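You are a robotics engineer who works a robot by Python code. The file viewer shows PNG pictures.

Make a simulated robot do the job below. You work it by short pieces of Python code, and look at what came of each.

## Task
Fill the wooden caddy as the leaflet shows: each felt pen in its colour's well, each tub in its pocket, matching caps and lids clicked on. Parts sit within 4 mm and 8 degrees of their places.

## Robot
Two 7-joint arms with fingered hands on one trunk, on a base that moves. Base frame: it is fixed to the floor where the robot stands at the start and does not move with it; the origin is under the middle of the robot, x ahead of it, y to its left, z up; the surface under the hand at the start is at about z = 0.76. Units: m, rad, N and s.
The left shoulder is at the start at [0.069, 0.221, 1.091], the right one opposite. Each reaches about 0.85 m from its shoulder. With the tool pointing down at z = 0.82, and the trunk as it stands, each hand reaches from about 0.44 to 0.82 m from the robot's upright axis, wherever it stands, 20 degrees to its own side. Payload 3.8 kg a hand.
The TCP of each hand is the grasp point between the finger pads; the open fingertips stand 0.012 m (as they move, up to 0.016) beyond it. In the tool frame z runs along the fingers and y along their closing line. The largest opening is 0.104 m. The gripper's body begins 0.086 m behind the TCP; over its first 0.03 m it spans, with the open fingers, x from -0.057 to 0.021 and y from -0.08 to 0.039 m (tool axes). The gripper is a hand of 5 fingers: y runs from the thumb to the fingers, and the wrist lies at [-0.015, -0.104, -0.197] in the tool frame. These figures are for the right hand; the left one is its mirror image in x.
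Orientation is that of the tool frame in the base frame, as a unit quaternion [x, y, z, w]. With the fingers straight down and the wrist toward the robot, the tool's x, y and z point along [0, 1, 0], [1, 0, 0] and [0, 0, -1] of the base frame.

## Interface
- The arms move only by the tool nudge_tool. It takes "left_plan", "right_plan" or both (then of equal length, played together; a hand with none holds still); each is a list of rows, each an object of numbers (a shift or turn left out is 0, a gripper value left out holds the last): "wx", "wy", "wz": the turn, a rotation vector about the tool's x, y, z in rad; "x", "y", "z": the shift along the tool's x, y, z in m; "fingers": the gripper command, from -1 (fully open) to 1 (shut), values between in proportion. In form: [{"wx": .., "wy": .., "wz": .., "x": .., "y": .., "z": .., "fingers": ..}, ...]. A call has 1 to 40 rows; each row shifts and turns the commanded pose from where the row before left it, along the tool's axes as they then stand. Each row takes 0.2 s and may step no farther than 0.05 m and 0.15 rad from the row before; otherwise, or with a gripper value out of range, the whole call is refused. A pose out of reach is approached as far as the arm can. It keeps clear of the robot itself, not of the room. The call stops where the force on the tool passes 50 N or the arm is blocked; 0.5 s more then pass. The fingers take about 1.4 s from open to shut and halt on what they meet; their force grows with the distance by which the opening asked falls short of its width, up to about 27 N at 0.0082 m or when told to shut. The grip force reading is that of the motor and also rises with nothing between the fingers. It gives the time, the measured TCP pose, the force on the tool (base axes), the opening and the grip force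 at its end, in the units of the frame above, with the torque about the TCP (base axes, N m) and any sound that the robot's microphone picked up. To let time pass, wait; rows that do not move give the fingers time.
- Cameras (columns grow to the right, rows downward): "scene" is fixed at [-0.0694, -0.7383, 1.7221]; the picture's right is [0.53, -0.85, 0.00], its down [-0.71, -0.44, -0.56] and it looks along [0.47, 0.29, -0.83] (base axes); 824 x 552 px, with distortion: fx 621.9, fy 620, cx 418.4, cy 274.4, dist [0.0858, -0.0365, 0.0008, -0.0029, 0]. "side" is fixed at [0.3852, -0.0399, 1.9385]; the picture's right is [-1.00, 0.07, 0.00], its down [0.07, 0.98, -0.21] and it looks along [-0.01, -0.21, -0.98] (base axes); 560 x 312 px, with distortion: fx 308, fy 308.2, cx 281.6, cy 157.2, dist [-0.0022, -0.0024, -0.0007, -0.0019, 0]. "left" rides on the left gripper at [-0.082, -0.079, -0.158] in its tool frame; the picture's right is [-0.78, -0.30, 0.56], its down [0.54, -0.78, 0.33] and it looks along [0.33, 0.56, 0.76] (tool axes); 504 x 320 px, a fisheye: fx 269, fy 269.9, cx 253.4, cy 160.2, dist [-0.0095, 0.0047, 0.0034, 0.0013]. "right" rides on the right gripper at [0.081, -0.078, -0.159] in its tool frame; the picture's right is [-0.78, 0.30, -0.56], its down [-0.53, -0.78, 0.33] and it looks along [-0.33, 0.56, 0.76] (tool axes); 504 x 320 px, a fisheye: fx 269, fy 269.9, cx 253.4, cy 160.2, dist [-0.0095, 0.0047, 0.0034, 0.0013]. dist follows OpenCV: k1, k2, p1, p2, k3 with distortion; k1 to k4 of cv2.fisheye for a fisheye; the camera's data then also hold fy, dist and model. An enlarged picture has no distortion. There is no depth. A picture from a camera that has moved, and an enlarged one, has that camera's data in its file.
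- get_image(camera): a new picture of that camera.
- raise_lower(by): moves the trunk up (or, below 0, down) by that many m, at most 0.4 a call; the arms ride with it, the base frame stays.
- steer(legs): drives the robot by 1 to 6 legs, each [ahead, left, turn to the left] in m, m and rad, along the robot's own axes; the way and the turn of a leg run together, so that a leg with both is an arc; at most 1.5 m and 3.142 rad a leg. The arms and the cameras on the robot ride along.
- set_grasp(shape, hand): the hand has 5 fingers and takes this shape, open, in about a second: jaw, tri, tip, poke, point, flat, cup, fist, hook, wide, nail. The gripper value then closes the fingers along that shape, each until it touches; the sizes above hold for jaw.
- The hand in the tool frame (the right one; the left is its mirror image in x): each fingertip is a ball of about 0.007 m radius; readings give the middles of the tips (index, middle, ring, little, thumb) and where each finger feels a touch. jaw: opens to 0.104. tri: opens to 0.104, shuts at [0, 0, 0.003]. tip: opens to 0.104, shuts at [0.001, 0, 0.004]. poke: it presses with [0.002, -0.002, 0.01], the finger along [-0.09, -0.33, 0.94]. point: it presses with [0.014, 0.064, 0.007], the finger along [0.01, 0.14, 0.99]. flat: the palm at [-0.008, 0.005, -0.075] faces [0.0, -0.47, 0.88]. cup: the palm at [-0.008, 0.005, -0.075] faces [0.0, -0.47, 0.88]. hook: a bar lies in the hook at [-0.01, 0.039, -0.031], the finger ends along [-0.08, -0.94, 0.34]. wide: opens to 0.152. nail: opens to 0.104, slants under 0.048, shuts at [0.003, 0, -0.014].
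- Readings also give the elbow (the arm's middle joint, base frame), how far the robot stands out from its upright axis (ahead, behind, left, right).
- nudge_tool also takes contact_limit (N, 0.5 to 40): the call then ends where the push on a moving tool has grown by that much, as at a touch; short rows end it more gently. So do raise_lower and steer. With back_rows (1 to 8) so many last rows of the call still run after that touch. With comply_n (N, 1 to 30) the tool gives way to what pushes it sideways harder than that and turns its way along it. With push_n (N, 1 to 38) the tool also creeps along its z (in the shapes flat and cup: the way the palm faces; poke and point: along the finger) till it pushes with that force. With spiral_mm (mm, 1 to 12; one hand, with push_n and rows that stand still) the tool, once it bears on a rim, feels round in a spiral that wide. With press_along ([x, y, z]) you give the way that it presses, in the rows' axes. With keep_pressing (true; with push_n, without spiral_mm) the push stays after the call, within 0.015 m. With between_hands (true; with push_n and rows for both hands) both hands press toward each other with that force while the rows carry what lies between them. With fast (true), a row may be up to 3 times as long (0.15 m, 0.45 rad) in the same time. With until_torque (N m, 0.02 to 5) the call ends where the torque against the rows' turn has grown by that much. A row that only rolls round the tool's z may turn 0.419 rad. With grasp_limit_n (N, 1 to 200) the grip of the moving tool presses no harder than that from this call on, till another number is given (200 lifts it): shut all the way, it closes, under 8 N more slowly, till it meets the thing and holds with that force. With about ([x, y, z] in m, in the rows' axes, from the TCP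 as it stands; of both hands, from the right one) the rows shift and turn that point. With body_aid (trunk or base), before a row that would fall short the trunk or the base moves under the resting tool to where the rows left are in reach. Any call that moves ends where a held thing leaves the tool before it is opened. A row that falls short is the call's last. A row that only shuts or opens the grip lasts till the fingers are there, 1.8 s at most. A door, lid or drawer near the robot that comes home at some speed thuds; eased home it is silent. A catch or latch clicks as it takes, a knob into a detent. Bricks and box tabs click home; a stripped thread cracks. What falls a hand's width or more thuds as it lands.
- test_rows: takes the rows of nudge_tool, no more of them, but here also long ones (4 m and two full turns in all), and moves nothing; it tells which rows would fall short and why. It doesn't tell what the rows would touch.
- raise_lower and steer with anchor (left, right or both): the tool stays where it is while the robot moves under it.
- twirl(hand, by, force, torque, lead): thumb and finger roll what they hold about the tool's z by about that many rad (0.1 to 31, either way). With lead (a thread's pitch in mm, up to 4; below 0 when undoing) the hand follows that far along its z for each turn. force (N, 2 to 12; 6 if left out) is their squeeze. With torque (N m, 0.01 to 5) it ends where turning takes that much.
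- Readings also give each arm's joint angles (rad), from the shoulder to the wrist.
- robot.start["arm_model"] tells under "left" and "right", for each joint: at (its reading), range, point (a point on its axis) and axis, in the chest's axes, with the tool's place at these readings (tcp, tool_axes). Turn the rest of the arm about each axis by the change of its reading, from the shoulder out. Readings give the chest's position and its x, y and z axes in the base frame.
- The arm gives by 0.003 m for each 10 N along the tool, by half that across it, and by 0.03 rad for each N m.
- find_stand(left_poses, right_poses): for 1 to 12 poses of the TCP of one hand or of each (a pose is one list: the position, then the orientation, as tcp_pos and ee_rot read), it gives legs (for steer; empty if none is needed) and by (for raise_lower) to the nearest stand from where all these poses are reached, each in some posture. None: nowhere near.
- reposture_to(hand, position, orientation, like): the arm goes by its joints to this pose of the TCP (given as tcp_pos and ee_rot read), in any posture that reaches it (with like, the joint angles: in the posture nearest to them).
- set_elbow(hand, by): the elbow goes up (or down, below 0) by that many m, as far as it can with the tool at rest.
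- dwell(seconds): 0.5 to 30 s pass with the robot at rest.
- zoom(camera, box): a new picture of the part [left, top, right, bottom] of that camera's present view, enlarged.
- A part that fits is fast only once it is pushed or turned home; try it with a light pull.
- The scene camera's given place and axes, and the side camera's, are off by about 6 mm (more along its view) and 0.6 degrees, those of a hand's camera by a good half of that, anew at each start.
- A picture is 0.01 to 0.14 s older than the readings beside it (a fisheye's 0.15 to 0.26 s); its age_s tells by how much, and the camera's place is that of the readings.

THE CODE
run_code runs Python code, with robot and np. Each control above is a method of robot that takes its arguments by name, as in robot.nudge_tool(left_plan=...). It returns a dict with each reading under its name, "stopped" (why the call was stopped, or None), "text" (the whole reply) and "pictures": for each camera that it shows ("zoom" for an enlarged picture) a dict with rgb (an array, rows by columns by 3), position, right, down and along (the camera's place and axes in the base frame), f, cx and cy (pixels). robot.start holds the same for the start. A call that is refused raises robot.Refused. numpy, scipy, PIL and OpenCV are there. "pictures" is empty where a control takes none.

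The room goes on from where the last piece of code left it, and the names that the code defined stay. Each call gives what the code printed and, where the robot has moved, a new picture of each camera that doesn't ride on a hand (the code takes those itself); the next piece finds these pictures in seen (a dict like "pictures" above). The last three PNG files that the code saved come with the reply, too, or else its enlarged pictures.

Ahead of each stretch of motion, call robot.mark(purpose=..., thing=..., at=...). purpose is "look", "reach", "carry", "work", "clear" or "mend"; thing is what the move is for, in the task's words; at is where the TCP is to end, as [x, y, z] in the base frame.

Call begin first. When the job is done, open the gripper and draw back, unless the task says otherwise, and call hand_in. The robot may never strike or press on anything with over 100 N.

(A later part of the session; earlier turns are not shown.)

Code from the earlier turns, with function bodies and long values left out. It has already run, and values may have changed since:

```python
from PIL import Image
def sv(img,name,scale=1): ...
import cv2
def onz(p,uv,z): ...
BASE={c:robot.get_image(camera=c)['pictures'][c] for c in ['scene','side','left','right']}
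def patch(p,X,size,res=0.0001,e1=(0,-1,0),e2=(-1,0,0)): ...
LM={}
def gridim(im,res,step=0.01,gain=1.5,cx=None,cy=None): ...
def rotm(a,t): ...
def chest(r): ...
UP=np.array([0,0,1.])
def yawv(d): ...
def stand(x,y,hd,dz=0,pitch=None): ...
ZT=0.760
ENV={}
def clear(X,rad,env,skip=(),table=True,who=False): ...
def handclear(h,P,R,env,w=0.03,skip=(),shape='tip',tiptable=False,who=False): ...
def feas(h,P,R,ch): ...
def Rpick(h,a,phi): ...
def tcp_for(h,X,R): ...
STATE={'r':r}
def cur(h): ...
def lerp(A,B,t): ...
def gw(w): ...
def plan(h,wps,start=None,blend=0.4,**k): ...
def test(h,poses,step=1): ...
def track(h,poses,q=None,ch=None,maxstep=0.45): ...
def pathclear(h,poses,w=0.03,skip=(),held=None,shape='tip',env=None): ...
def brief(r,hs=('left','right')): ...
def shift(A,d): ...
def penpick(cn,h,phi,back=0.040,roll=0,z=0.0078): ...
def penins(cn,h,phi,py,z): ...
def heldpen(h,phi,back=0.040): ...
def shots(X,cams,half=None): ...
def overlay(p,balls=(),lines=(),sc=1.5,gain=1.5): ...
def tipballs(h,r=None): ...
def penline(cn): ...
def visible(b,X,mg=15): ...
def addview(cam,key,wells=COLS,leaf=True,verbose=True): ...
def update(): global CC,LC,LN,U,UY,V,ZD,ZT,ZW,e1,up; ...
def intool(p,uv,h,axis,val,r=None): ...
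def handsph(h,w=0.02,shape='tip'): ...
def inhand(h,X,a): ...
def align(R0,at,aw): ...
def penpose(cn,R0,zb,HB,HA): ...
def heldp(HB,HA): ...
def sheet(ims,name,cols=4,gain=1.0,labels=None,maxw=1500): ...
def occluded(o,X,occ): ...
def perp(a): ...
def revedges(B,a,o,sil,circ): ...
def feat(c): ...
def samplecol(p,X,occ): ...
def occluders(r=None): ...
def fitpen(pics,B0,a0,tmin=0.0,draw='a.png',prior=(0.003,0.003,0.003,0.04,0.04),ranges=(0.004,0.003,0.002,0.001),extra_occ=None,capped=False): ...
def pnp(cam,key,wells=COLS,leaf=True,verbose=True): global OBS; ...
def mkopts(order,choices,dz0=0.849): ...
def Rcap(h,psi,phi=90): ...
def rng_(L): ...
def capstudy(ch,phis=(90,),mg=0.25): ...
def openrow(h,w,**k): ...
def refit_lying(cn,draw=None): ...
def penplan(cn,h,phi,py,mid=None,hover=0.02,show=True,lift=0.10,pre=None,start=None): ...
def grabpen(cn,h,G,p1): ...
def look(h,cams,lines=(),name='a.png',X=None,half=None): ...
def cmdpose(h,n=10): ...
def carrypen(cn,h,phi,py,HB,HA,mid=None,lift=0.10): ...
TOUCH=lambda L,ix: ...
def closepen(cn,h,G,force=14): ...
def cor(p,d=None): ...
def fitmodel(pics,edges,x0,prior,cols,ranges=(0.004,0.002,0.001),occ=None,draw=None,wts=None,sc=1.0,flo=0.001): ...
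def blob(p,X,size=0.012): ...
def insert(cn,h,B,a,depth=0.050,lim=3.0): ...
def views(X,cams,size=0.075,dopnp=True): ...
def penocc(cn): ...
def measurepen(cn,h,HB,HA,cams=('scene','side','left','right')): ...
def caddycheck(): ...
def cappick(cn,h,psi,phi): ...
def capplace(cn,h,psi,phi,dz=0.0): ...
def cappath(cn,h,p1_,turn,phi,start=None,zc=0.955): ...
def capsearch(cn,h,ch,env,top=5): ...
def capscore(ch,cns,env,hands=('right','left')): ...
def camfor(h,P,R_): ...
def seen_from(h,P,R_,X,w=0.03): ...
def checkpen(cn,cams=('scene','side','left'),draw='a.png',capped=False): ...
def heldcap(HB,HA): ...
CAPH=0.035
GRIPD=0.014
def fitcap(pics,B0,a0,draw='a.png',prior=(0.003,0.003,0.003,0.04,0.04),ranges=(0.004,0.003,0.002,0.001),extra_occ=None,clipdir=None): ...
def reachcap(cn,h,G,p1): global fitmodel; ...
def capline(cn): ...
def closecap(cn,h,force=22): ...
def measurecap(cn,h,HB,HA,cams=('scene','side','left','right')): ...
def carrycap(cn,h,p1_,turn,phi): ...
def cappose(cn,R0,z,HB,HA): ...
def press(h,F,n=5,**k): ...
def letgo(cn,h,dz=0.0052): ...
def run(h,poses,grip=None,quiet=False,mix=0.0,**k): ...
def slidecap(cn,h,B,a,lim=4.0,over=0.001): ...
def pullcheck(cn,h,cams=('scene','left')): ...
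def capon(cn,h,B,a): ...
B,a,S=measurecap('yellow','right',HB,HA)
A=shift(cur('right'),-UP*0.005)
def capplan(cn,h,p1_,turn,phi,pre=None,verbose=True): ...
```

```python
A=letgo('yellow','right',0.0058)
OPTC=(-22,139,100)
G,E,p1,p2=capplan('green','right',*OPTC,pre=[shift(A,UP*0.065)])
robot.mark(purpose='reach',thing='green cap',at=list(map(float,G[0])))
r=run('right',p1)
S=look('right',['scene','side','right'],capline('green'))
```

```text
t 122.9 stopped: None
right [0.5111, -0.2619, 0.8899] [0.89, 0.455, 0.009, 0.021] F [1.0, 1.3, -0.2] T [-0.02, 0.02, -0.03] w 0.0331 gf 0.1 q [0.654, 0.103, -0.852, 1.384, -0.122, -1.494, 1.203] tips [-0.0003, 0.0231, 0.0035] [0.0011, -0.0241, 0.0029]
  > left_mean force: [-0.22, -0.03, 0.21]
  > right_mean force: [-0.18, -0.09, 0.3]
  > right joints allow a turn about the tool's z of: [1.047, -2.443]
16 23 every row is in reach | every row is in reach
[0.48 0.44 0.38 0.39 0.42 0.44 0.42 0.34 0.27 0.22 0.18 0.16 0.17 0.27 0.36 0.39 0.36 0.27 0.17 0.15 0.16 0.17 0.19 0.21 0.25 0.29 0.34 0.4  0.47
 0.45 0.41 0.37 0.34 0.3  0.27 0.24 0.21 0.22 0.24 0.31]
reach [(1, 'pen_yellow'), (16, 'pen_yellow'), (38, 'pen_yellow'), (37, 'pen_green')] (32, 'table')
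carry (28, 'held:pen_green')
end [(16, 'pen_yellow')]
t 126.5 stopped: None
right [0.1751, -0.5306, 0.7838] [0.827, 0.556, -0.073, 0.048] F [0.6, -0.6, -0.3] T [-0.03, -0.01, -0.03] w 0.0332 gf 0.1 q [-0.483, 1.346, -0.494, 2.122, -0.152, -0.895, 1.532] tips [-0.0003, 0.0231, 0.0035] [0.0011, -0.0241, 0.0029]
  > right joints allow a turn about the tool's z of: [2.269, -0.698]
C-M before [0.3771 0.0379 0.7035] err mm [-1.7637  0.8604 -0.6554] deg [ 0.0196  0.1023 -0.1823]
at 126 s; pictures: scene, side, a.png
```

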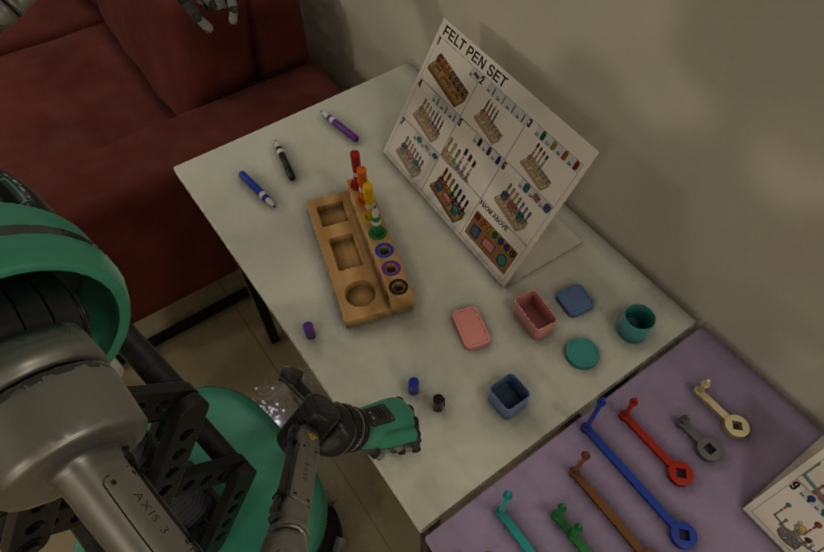

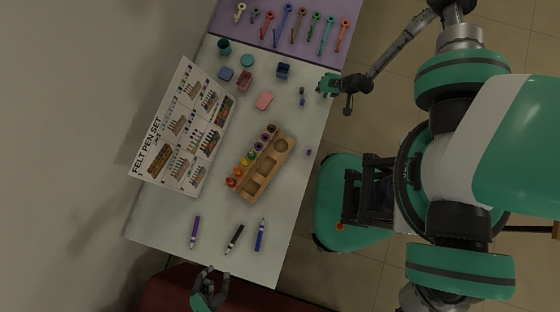

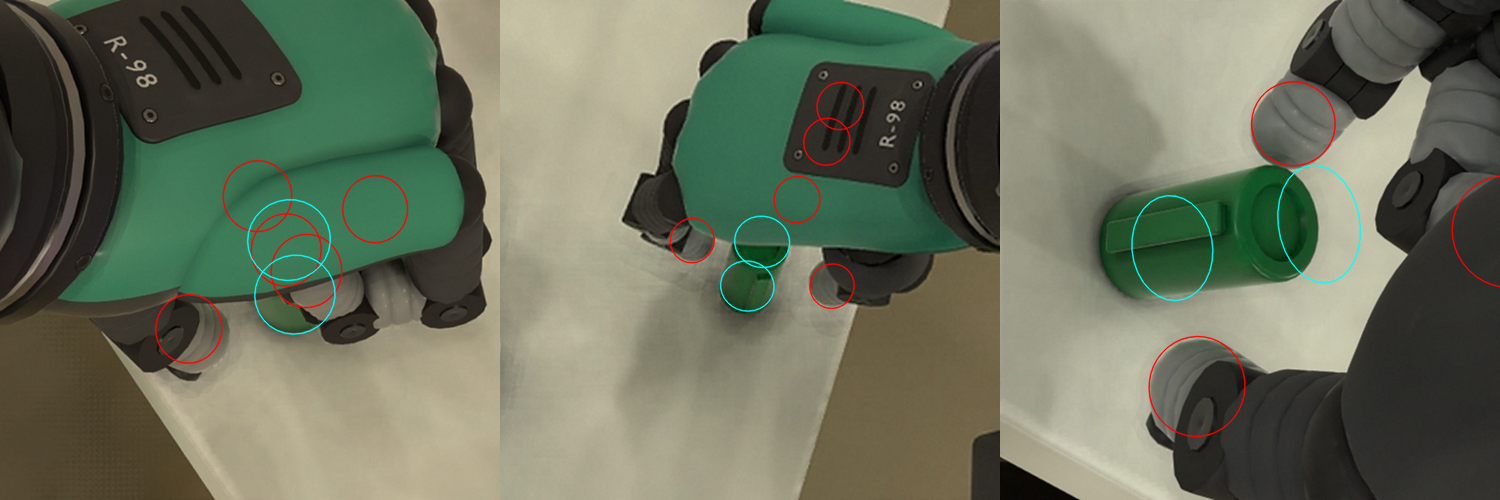

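```python
P0,R0=cur('right')
S=shots(P0,['scene','side','right'],{'scene':30,'side':16,'right':60})
B,a=fitcap({c:S[c] for c in('scene','side')},LM['cap_green']-UP*CAPH,UP.copy(),prior=(0.003,0.003,0.0002,0.001,0.001),draw='b.png'); print((B-LM['cap_green']+UP*CAPH)*1000)
b=robot.get_image(camera='right')['pictures']['right']; b['cam']='right'
im=overlay(b,tipballs('right'),capline('green')+capline('blue')+capline('black')+capline('purple'),sc=2.5); sv(im,'c.png')
sheet([overlay(S[c],tipballs('right'),capline('green'),sc=700/S[c]['rgb'].shape[0]) for c in ('scene','side')],'a.png',1)
print(pnp('right','t',wells=['blue','purple','black']))
```

```text
cap fit n {'scene': 5, 'side': 40} inl 1.00 float {} rim [ 0.1769 -0.5306  0.7603] axis [ 0.0001 -0.      1.    ]
[ 0.3491  0.9493 -0.1414]
too few 0
None
at 126 s; pictures: b.png, c.png, a.png
```

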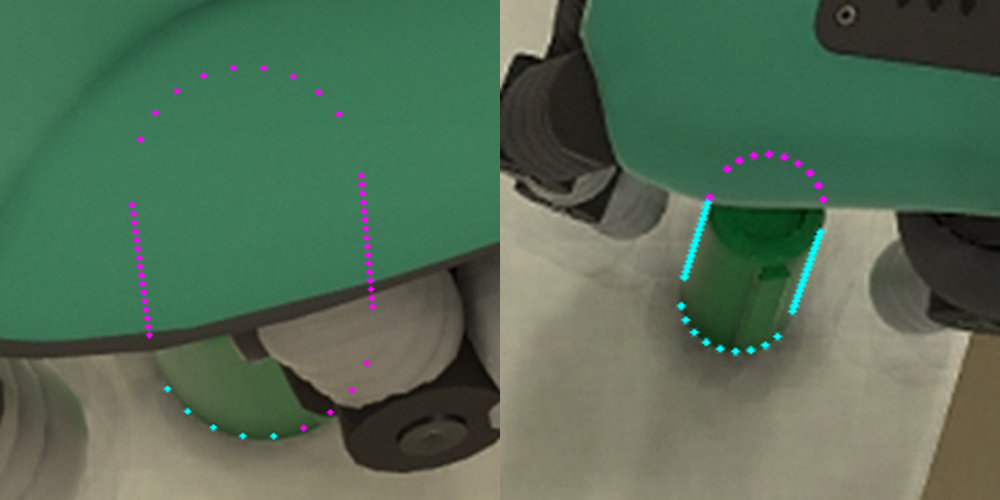

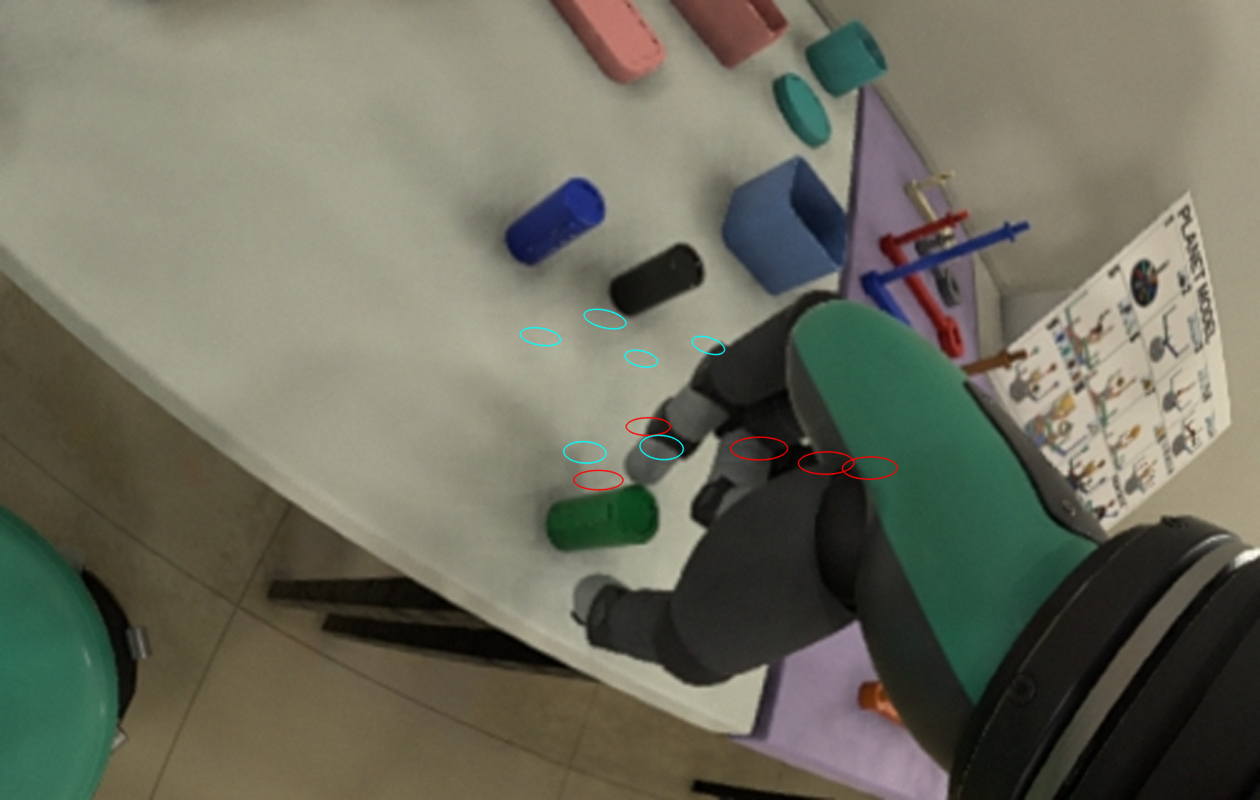

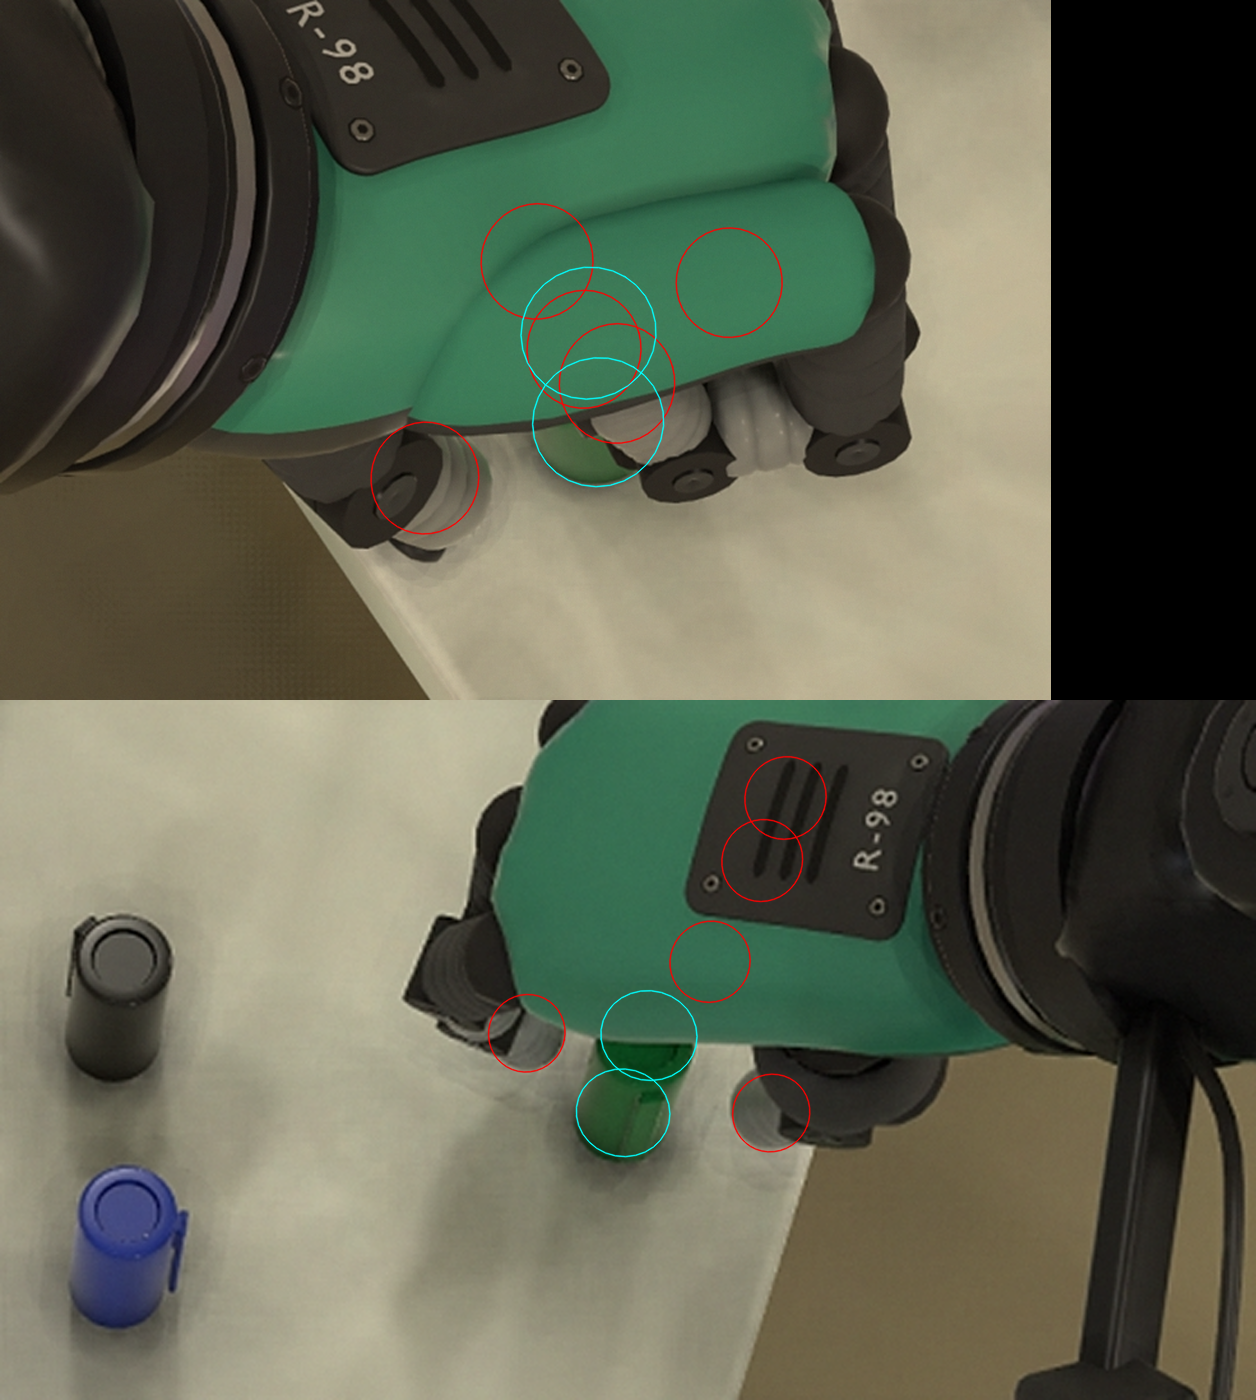

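```python
d=R0.T@(yawv(68)*0.0027)
r=robot.nudge_tool(right_plan=[dict(x=float(d[0]),y=0.0005,z=float(d[2]),fingers=gw(0.026))]); STATE['r']=r; brief(r,('right',))
LM['cap_green'][:2]+=[0.0003,0.0009]
S=look('right',['scene','side','right'],capline('green'))
```

```text
t 127.1 stopped: None
right [0.1771, -0.5281, 0.784] [0.827, 0.555, -0.072, 0.048] F [0.4, 0.3, 0.2] T [0.01, 0.02, 0.03] w 0.0283 gf 8.4 q [-0.476, 1.333, -0.497, 2.126, -0.15, -0.904, 1.522] tips [0.0005, 0.0183, 0.0033] [0.0003, -0.0172, 0.0025]
  > right joints allow a turn about the tool's z of: [2.269, -0.698]
at 127 s; pictures: scene, side, a.png
```

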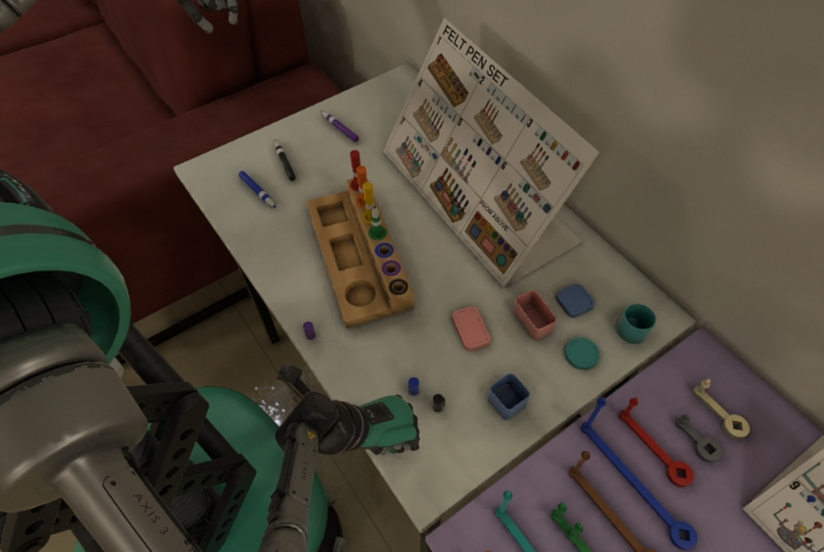

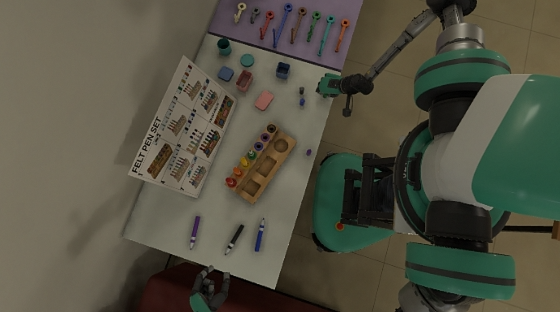

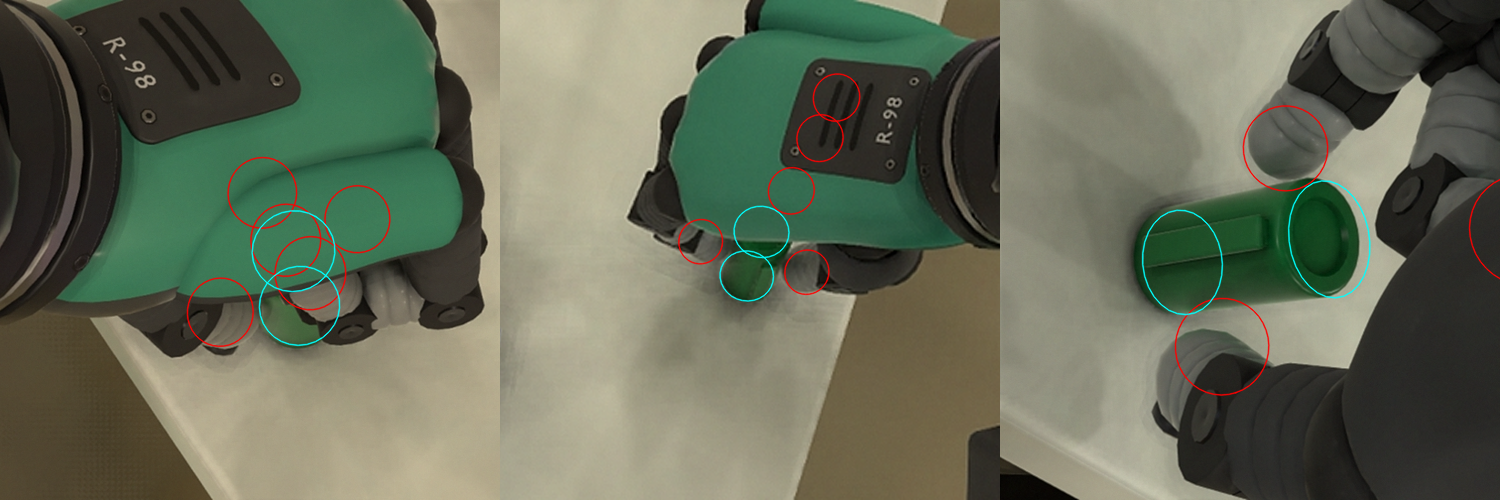

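```python
r=robot.dwell(seconds=0.5); STATE['r']=r; brief(r,('right',))
S=look('right',['scene','side','right'],capline('green'))
P0,R0=cur('right'); print('cap axis in tool at pinch height',R0.T@(LM['cap_green']-UP*GRIPD-P0)*1000)
```

```text
t 127.6 stopped: None
right [0.1772, -0.5282, 0.784] [0.827, 0.555, -0.073, 0.049] F [-0.1, 0.3, 2.5] T [0.0, 0.03, -0.02] w 0.0227 gf 2.9 q [-0.476, 1.333, -0.497, 2.126, -0.15, -0.904, 1.522] tips [0.0002, 0.0151, 0.003] [-0.0006, -0.0143, 0.0024]
  > left_mean force: [0.11, 0.11, -0.14]
  > right_mean force: [-0.05, 0.28, -0.14]
  > right_touch: [[0.0002, 0.0081, 0.0032], -, -, -, [-0.0008, -0.0073, 0.0023]]
cap axis in tool at pinch height [-1.9406  0.5619  2.9365]
at 128 s; pictures: scene, side, a.png
```

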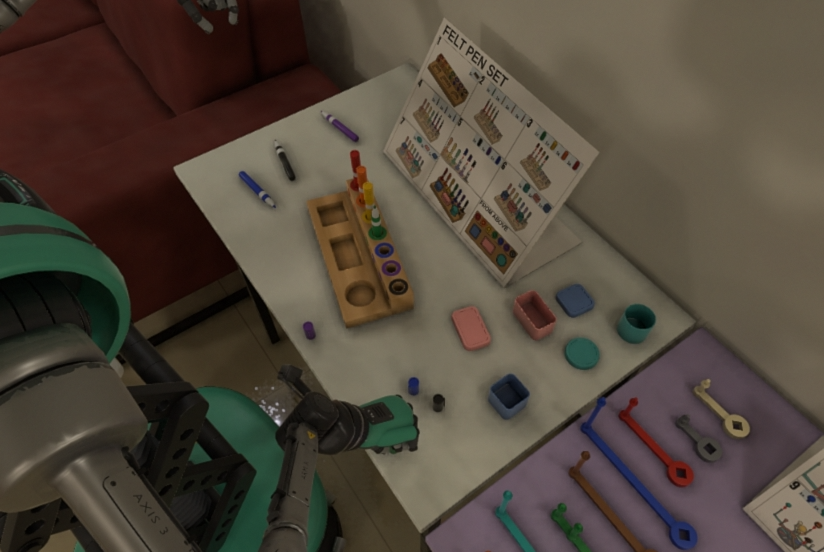

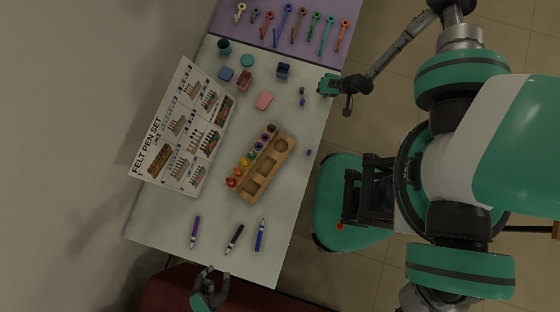

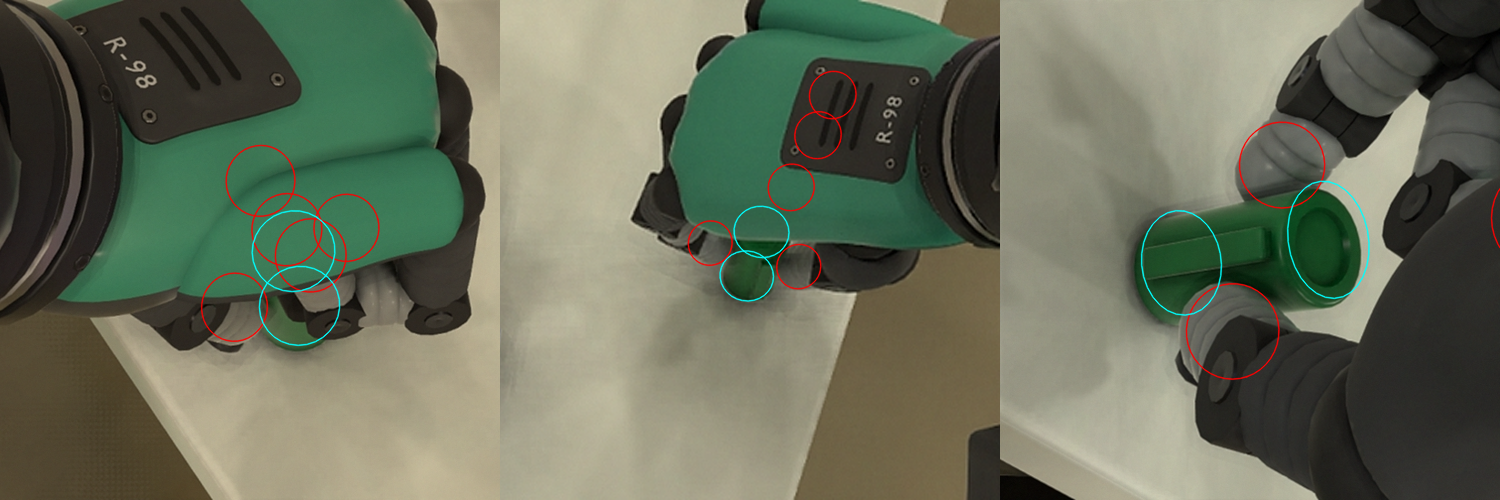

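```python
HB,HA=closecap('green','right')
r=carrycap('green','right',*OPTC)
B,a,S=measurecap('green','right',HB,HA)
```

```text
t 128.5 stopped: None
right [0.1771, -0.5283, 0.7838] [0.827, 0.555, -0.073, 0.049] F [0.4, 0.0, -0.3] T [-0.01, 0.03, 0.0] w 0.0177 gf 9.6 q [-0.476, 1.333, -0.497, 2.126, -0.15, -0.904, 1.522] tips [0.0006, 0.0129, 0.0034] [0.0004, -0.0138, 0.0021]
  > left_mean force: [-0.12, 0.06, -0.39]
  > right_mean force: [-0.27, 0.16, 0.38]
  > right_touch: [[-0.001, 0.0096, 0.0035], -, -, -, [-0.0022, -0.0075, 0.0018]]
  > right joints allow a turn about the tool's z of: [2.269, -0.698]
tip separation 0.0267
every row is in reach
t 131.9 stopped: stopped in row 13 (right hand): the held thing left the tool; the commanded pose is now the measured one
right [0.3207, -0.4179, 0.9292] [0.39, 0.917, -0.033, 0.079] F [-0.3, -0.5, -0.2] T [-0.01, -0.01, -0.02] w 0.0001 gf 0.1 q [0.126, 1.211, -0.463, 2.145, 1.121, -0.82, -0.354] tips [0.0013, 0.0105, 0.0049] [-0.0002, -0.007, 0.0037]
  > right joints allow a turn about the tool's z of: [2.793, -3.316]
  > heard: thud, thud
  > stopped in row 13 (right hand): the held thing left the tool; the commanded pose is now the measured one
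C-M before [0.5088 0.4061 0.9048] err mm [-160.9443 -124.3462    4.0446] deg [  0.0982   0.1779 -73.0745]
left 27 true-read at TCP mm [-2.0942  0.4247 -1.3612] rot deg [-0.0524 -0.0436  0.0311] rms 0.15889167440033686
right 15 true-read at TCP mm [-1.7573  0.8267 -0.3992] rot deg [0.0868 0.0628 0.0177] rms 0.1532220630716221
cap fit n {'scene': 0, 'side': 0, 'left': 12, 'right': 10} inl 0.95 float {'left': [0.1, -0.1, 0.1], 'right': [-0.1, 0.1, -0.1]} rim [ 0.3202 -0.4185  0.9092] axis [ 0.0786 -0.0853  0.9932]
rim-nib [-161.3924 -124.4316   15.411 ] tilt 6.662951842521222 vs predicted [-1.6901  1.2568  3.3305]
at 132 s; pictures: scene, side, a.png
```

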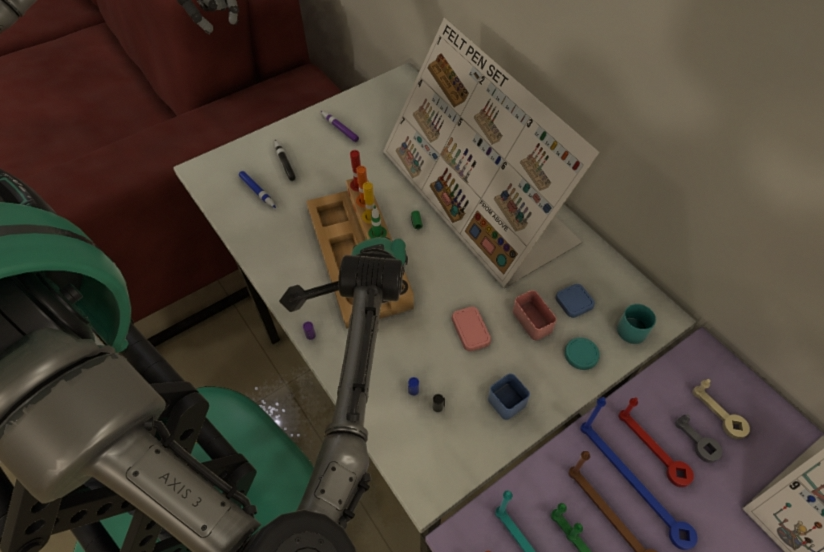

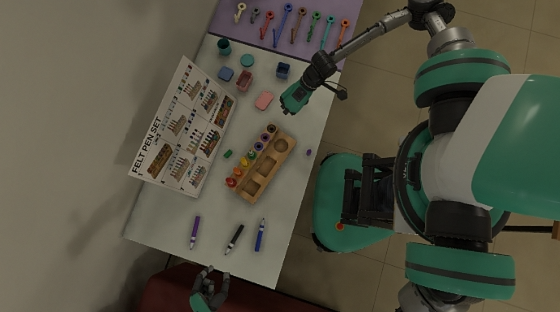

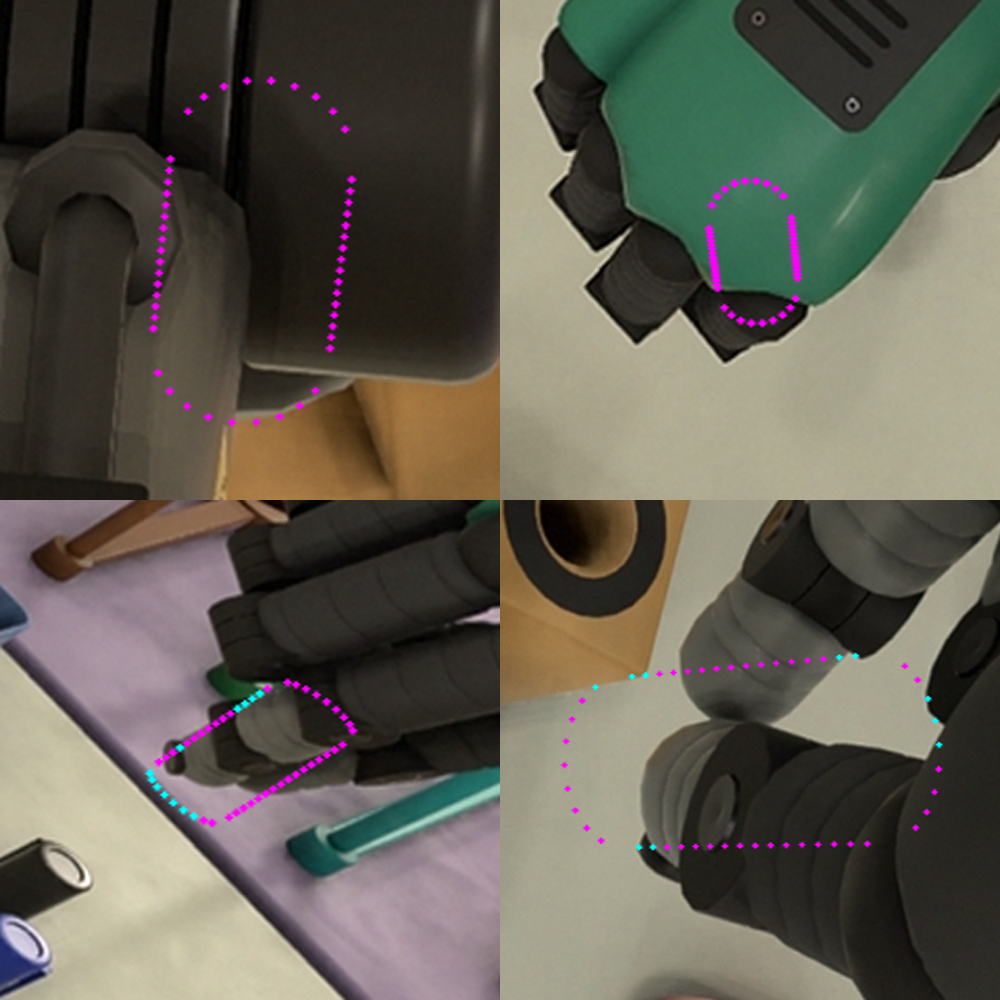

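```python
Xg=onz(cor({**BASE['scene'],'cam':'scene'}),(417,219),ZT+0.009); print(Xg)
S=shots(Xg,['scene','side','left'],{'scene':23,'side':14,'left':22})
ims=[cv2.resize(np.clip(p['rgb']*1.6,0,255).astype(np.uint8),None,fx=500/p['rgb'].shape[0],fy=500/p['rgb'].shape[0],interpolation=cv2.INTER_CUBIC) for p in S.values()]
sheet([i[:,(i.shape[1]-500)//2:][:,:500] for i in ims],'a.png',3)
sheet([gridim(patch(cor(p),Xg,0.08,0.00016)[0],0.00016) for p in S.values()],'b.png',3)
caddycheck(); print(STATE['r']['time_s'],robot.get_image(camera='scene')['pictures']['scene']['age_s'])
```

```text
[ 0.5804 -0.3177  0.7694]
[('scene', 'green', [-0.0, -0.1]), ('side', 'red', [0.0, -0.0]), ('side', 'orange', [0.0, 0.1]), ('side', 'yellow', [-0.0, -0.0]), ('side', 'green', [0.0, 0.0]), ('side', 'blue', [-0.0, -0.1]), ('side', 'purple', [-0.0, 0.0]), ('side', 'black', [-0.1, -0.1])]
131.9 0.075
at 132 s; pictures: a.png, b.png
```

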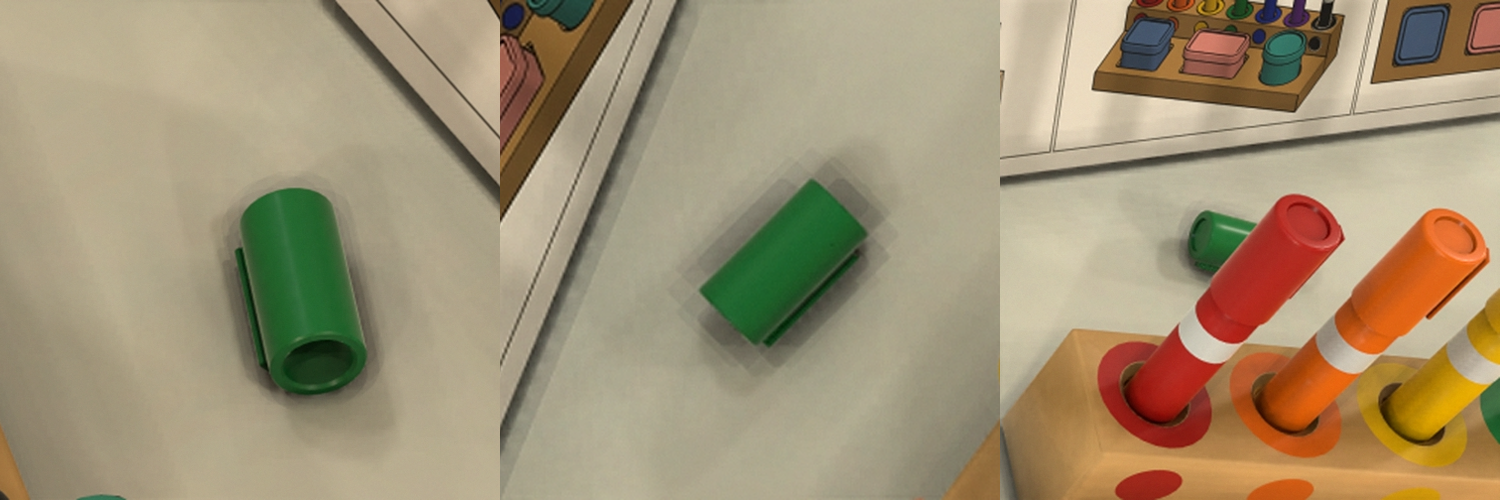

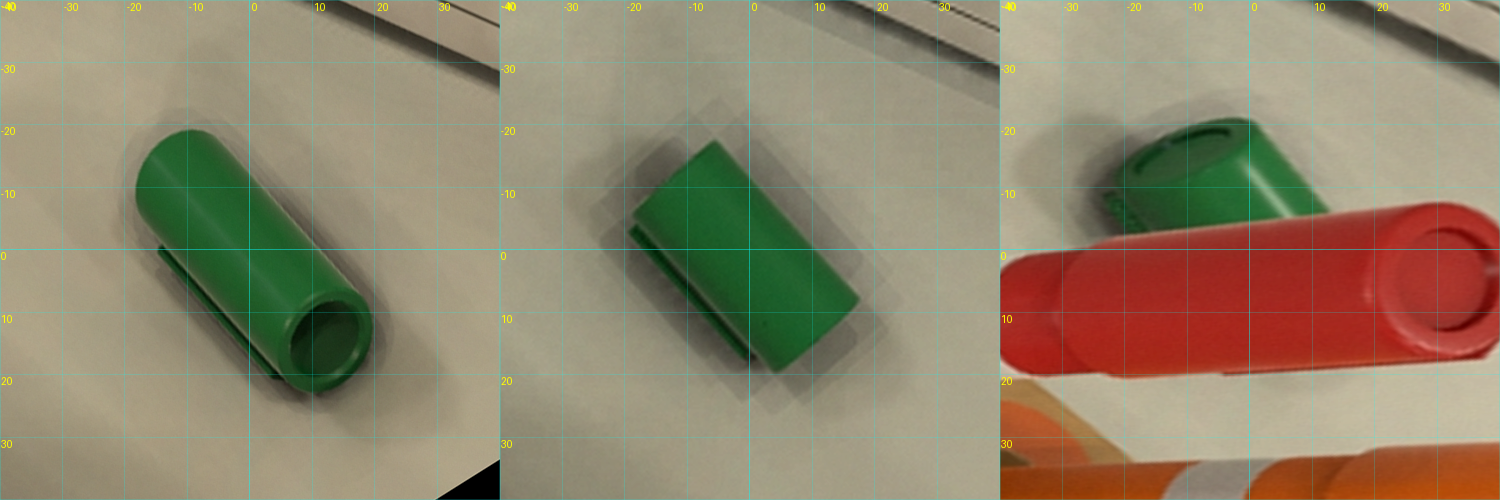

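```python
a0=yawv(41); B0=np.array([0.579,-0.317,ZT+0.00875])-a0*0.0175
Bg,ag=fitcap({c:S[c] for c in('scene','side')},B0,a0,prior=(0.002,0.002,0.0003,0.04,0.04),ranges=(0.002,0.0015,0.001))
Cg=Bg+ag*0.0175; ag[2]=0; ag/=np.linalg.norm(ag); Cg[2]=ZT+0.00875; print(Cg,np.degrees(np.arctan2(ag[1],ag[0])))
ENV['cap_green']=('s',Cg-ag*0.009,Cg+ag*0.009,0.009)
chl=stand(-0.018,-0.1135,-12,0,12); chh=chest(STATE['r'])
def lypick(h,phi,roll,t=0.003,z=0.0092):
    R_=rotm(ag,np.radians(roll))@Rpick(h,ag,phi); X=Cg+ag*t; X[2]=ZT+z; return tcp_for(h,X,R_),R_
for h,phis in (('left',(138,142,146,150)),('right',(40,45,50))):
  for phi in phis:
    for roll in (0,3,6):
        G=lypick(h,phi,roll); s_=handsph(h,0.03); X=G[0]+s_[:,:3]@G[1].T; m=s_[:,2]<-0.015
        print(h,phi,roll,'yz',round(G[1][2,1],2),[(k,round(float(clear(X,s_[:,3],{k:ENV[k]},table=False))*1000)) for k in ('leaf','bar','pen_red','pen_orange','pen_yellow')],'table',round(((X[m,2]-s_[m,3]).min()-ZT)*1000),'m',round(float(feas(h,*G,chl)),2),round(float(feas(h,*G,chh)),2))
```

```text
cap fit n {'scene': 36, 'side': 47} inl 0.71 float {} rim [ 0.5664 -0.3288  0.7686] axis [0.7429 0.6694 0.0107]
[ 0.5794 -0.317   0.7692] 42.020815678520435
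left 138 0 yz 0.0 [('leaf', -4), ('bar', 13), ('pen_red', 7), ('pen_orange', 30), ('pen_yellow', 47)] table 5 m 0.37 -1.0
left 138 3 yz -0.05 [('leaf', -6), ('bar', 18), ('pen_red', 10), ('pen_orange', 36), ('pen_yellow', 47)] table 4 m 0.31 -1.0
left 138 6 yz -0.1 [('leaf', -8), ('bar', 23), ('pen_red', 14), ('pen_orange', 40), ('pen_yellow', 48)] table 3 m 0.23 -1.0
left 142 0 yz -0.0 [('leaf', 0), ('bar', 18), ('pen_red', 1), ('pen_orange', 29), ('pen_yellow', 46)] table 9 m 0.45 -1.0
left 142 3 yz -0.05 [('leaf', -2), ('bar', 23), ('pen_red', 5), ('pen_orange', 34), ('pen_yellow', 47)] table 8 m 0.39 -1.0
left 142 6 yz -0.1 [('leaf', -4), ('bar', 28), ('pen_red', 10), ('pen_orange', 37), ('pen_yellow', 48)] table 8 m 0.31 -1.0
left 146 0 yz -0.0 [('leaf', 4), ('bar', 22), ('pen_red', -5), ('pen_orange', 26), ('pen_yellow', 42)] table 14 m 0.52 -1.0
left 146 3 yz -0.05 [('leaf', 1), ('bar', 27), ('pen_red', 0), ('pen_orange', 29), ('pen_yellow', 46)] table 13 m 0.46 -1.0
left 146 6 yz -0.1 [('leaf', -1), ('bar', 29), ('pen_red', 5), ('pen_orange', 32), ('pen_yellow', 47)] table 12 m 0.38 -1.0
left 150 0 yz 0.0 [('leaf', 8), ('bar', 24), ('pen_red', -10), ('pen_orange', 19), ('pen_yellow', 36)] table 18 m 0.58 -1.0
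left 150 3 yz -0.05 [('leaf', 5), ('bar', 27), ('pen_red', -5), ('pen_orange', 22), ('pen_yellow', 41)] table 17 m 0.52 -1.0
left 150 6 yz -0.1 [('leaf', 2), ('bar', 29), ('pen_red', 1), ('pen_orange', 25), ('pen_yellow', 46)] table 16 m 0.44 -1.0
right 40 0 yz 0.0 [('leaf', 9), ('bar', 26), ('pen_red', -12), ('pen_orange', 15), ('pen_yellow', 46)] table 15 m -1.0 -1.0
right 40 3 yz -0.05 [('leaf', 7), ('bar', 28), ('pen_red', -6), ('pen_orange', 19), ('pen_yellow', 48)] table 14 m -1.0 -1.0
right 40 6 yz -0.1 [('leaf', 5), ('bar', 30), ('pen_red', 1), ('pen_orange', 23), ('pen_yellow', 49)] table 13 m -1.0 -1.0
right 45 0 yz 0.0 [('leaf', 7), ('bar', 25), ('pen_red', -5), ('pen_orange', 22), ('pen_yellow', 48)] table 14 m -1.0 -1.0
right 45 3 yz -0.05 [('leaf', 5), ('bar', 28), ('pen_red', -1), ('pen_orange', 26), ('pen_yellow', 49)] table 13 m -1.0 -1.0
right 45 6 yz -0.1 [('leaf', 4), ('bar', 30), ('pen_red', 5), ('pen_orange', 29), ('pen_yellow', 49)] table 11 m -1.0 -1.0
right 50 0 yz 0.0 [('leaf', 5), ('bar', 20), ('pen_red', 2), ('pen_orange', 29), ('pen_yellow', 49)] table 13 m -1.0 -1.0
right 50 3 yz -0.05 [('leaf', 3), ('bar', 24), ('pen_red', 6), ('pen_orange', 32), ('pen_yellow', 50)] table 11 m -1.0 -1.0
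right 50 6 yz -0.1 [('leaf', 1), ('bar', 29), ('pen_red', 10), ('pen_orange', 35), ('pen_yellow', 50)] table 9 m -1.0 -1.0
at 132 s; pictures: a.png
```

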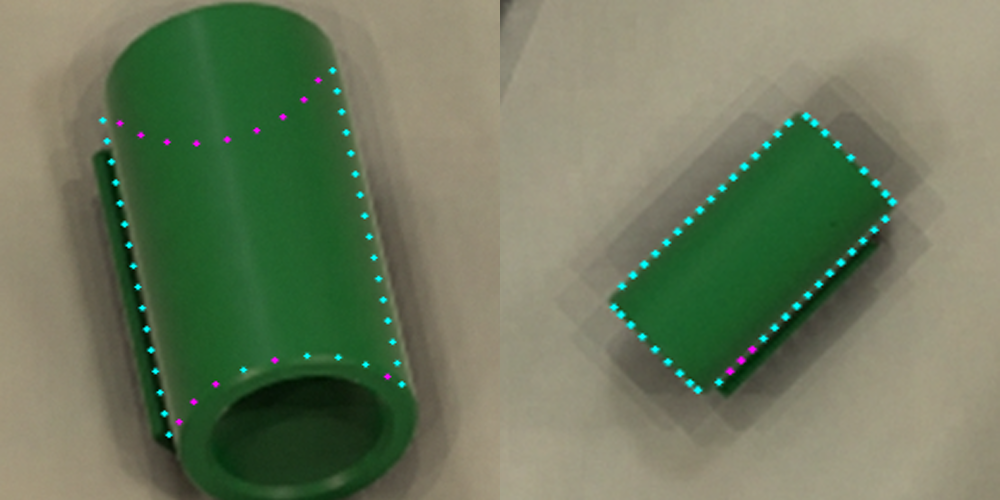

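```python
ay=np.degrees(np.arctan2(ag[1],ag[0]))
def endpick(C,psi,phi,z=0.0095):
    R_=Rcap('right',psi,phi); X=np.array([C[0],C[1],ZT+z]); return tcp_for('right',X,R_),R_
for phi in (90,85,80,75):
    G=endpick(Cg,ay,phi); s_=handsph('right',0.05); X=G[0]+s_[:,:3]@G[1].T
    print(phi,[(k,round(float(clear(X,s_[:,3],{k:ENV[k]},table=False))*1000)) for k in ('leaf','bar','pen_green','pen_yellow')],round(float(feas('right',*G,chl)),2))
def sidepick(C,a,phi,t=0.003,z=0.0092):
    R_=Rpick('right',a,phi); X=np.array([C[0],C[1],ZT+z])+a*t; return tcp_for('right',X,R_),R_
res=[]
env={k:v for k,v in ENV.items() if k!='cap_green'}
for x in (0.32,0.34,0.36,0.48,0.50):
  for y in (-0.42,-0.44,-0.46,-0.48):
    for yaw in (70,85,100,115):
      for phi in (35,45):
        C=np.array([x,y,0]); D=endpick(C,yaw,88); G=sidepick(C,yawv(yaw),phi)
        c=min(handclear('right',*D,env,0.05),handclear('right',*G,env,0.032))
        if c<0.012: continue
        m=min(feas('right',*D,chl),feas('right',*G,chl),feas('right',D[0]+UP*0.05,D[1],chl),feas('right',G[0]+UP*0.08,G[1],chl)); res.append((round(float(m),2),x,y,yaw,phi,round(c*1000)))
res.sort(reverse=True); print(res[:12])
for phi in (35,45):
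    print(phi,[(py,round(float(min(feas('right',*capplace('green','right',py-90,phi,dz),chl) for dz in (0,0.05))),2),round(1000*handclear('right',*capplace('green','right',py-90,phi),env,0.028,skip=('pen_green',)))) for py in range(70,190,10)])
print([(psi,round(float(feas('right',*capplace('green','right',psi,90),chl)),2)) for psi in range(-20,140,20)])
```

```text
90 [('leaf', 16), ('bar', 50), ('pen_green', 28), ('pen_yellow', 48)] 0.97
85 [('leaf', 11), ('bar', 54), ('pen_green', 35), ('pen_yellow', 54)] 0.89
80 [('leaf', 6), ('bar', 57), ('pen_green', 44), ('pen_yellow', 62)] 0.8
75 [('leaf', 2), ('bar', 57), ('pen_green', 55), ('pen_yellow', 71)] 0.7
[(0.61, 0.5, -0.48, 85, 35, 16), (0.57, 0.5, -0.46, 85, 35, 16), (0.55, 0.5, -0.44, 85, 35, 15), (0.5, 0.5, -0.44, 100, 35, 12), (0.49, 0.5, -0.46, 100, 35, 16), (0.46, 0.5, -0.46, 85, 45, 13), (0.41, 0.5, -0.48, 100, 45, 14), (0.41, 0.5, -0.48, 100, 35, 16), (0.36, 0.5, -0.44, 115, 35, 13), (0.28, 0.5, -0.46, 115, 35, 16), (0.16, 0.5, -0.48, 115, 45, 12), (0.16, 0.5, -0.48, 115, 35, 12)]
35 [(70, 0.31, 21), (80, 0.43, 17), (90, 0.56, 13), (100, 0.71, 10), (110, 0.87, 7), (120, 0.77, 4), (130, 0.64, 3), (140, 0.48, 0), (150, 0.4, -3), (160, -1.0, -5), (170, -1.0, -7), (180, -1.0, -9)]
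45 [(70, 0.31, 21), (80, 0.41, 17), (90, 0.53, 13), (100, 0.66, 10), (110, 0.8, 7), (120, 0.82, 4), (130, 0.72, 2), (140, 0.59, 0), (150, 0.55, -3), (160, 0.36, -4), (170, 0.03, -4), (180, -1.0, -8)]
[(-20, 0.5), (0, 0.47), (20, 0.51), (40, 0.61), (60, 0.76), (80, 0.83), (100, 0.74), (120, 0.55)]
at 132 s; pictures: none, as the robot has not moved
```

```python
import inspect
print(STATE['r']['text'])
for k,v in ENV.items(): print(k,v[0],np.round(v[1],4), np.round(v[-1],4))
p=robot.get_image(camera='scene')['pictures']['scene']; Image.fromarray(p['rgb']).resize((1236,828),Image.LANCZOS).save('a.png')
S=shots(np.array([0.5,-0.42,0.78]),['scene','side'],{'scene':150,'side':70})
sheet([S['scene']['rgb'],S['side']['rgb']],'b.png',2,1.3)
```

```text
time_s: 131.9
left_tcp_pos: [0.5699, 0.0795, 1.0606]
left_ee_rot: [0.764, 0.487, -0.357, 0.227]
left_wrist_force: [0.2, -0.9, -0.1]
left_torque: [-0.03, -0.01, 0.05]
left_width: 0.0326
left_gripper_force: 0.1
left_shape: tip
left_fingertips: [[-0.0003, 0.0222, 0.0033], [0.0086, -0.0039, -0.0477], [0.0258, -0.0073, -0.0565], [0.036, -0.0077, -0.0617], [0.0002, -0.0225, 0.0037]]
left_joint angles: [0.604, 0.812, -0.169, 1.236, 1.726, -1.346, -0.056]
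left_elbow: [0.2196, 0.2729, 1.1232]
right_tcp_pos: [0.3207, -0.4179, 0.9292]
right_ee_rot: [0.39, 0.917, -0.033, 0.079]
right_wrist_force: [-0.3, -0.5, -0.2]
right_torque: [-0.01, -0.01, -0.02]
right_width: 0.0001
right_gripper_force: 0.1
right_shape: tip
right_fingertips: [[0.0013, 0.0105, 0.0049], [-0.0098, -0.0038, -0.0472], [-0.0252, -0.0069, -0.0546], [-0.0359, -0.0082, -0.0618], [-0.0002, -0.007, 0.0037]]
right_joint angles: [0.126, 1.211, -0.463, 2.145, 1.121, -0.82, -0.354]
right_elbow: [-0.0677, -0.6047, 1.1667]
right joints allow a turn about the tool's z of: [2.793, -3.316]
trunk travel left (down, up): [-0.352, 0.104]
robot x, y, heading: [-0.0178, -0.113, -0.206]
stands out: [0.597, 0.337, 0.553, 0.568]
chest position: [-0.0417, -0.1111, 1.2823]
chest axes: [[0.9784, -0.2047, -0.0295], [0.2048, 0.9788, 0.0003], [0.0288, -0.0064, 0.9996]]
heard: thud, thud
stopped in row 13 (right hand): the held thing left the tool; the commanded pose is now the measured one
deck b [ 0.4493 -0.2674  0.7714] [0.147  0.063  0.0115]
bar b [ 0.482  -0.2937  0.7879] [0.147  0.021  0.0275]
leaf b [ 0.6864 -0.3746  0.8887] [0.21   0.1485 0.003 ]
wall b [ 1.0126 -0.2376  1.2   ] [0.1 2.  1.2]
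pen_red s [ 0.561  -0.1956  0.8   ] 0.011
pen_orange s [ 0.5346 -0.2283  0.8   ] 0.011
pen_yellow s [ 0.5084 -0.2609  0.8   ] 0.011
pen_green s [ 0.482  -0.2937  0.8   ] 0.009
pen_blue s [ 0.4566 -0.0595  0.7679] 0.0075
pen_purple s [0.7297 0.03   0.7679] 0.0075
pen_black s [0.6029 0.0579 0.7679] 0.0075
cap_green s [ 0.5727 -0.3231  0.7692] 0.009
cap_blue s [ 0.274  -0.5054  0.786 ] 0.011
cap_purple s [ 0.2659 -0.2965  0.786 ] 0.011
cap_black s [ 0.2705 -0.5543  0.7861] 0.011
tub_blue b [ 0.34  -0.644  0.78 ] [0.025 0.025 0.02 ]
tub_pink b [ 0.499 -0.611  0.779] [0.023 0.038 0.019]
tub_teal b [ 0.576 -0.767  0.784] [0.024 0.024 0.024]
lid_blue b [ 0.575 -0.656  0.766] [0.027 0.027 0.006]
lid_pink b [ 0.425 -0.527  0.766] [0.025 0.04  0.006]
lid_teal b [ 0.484 -0.71   0.766] [0.026 0.026 0.006]
at 132 s; pictures: a.png, b.png
```

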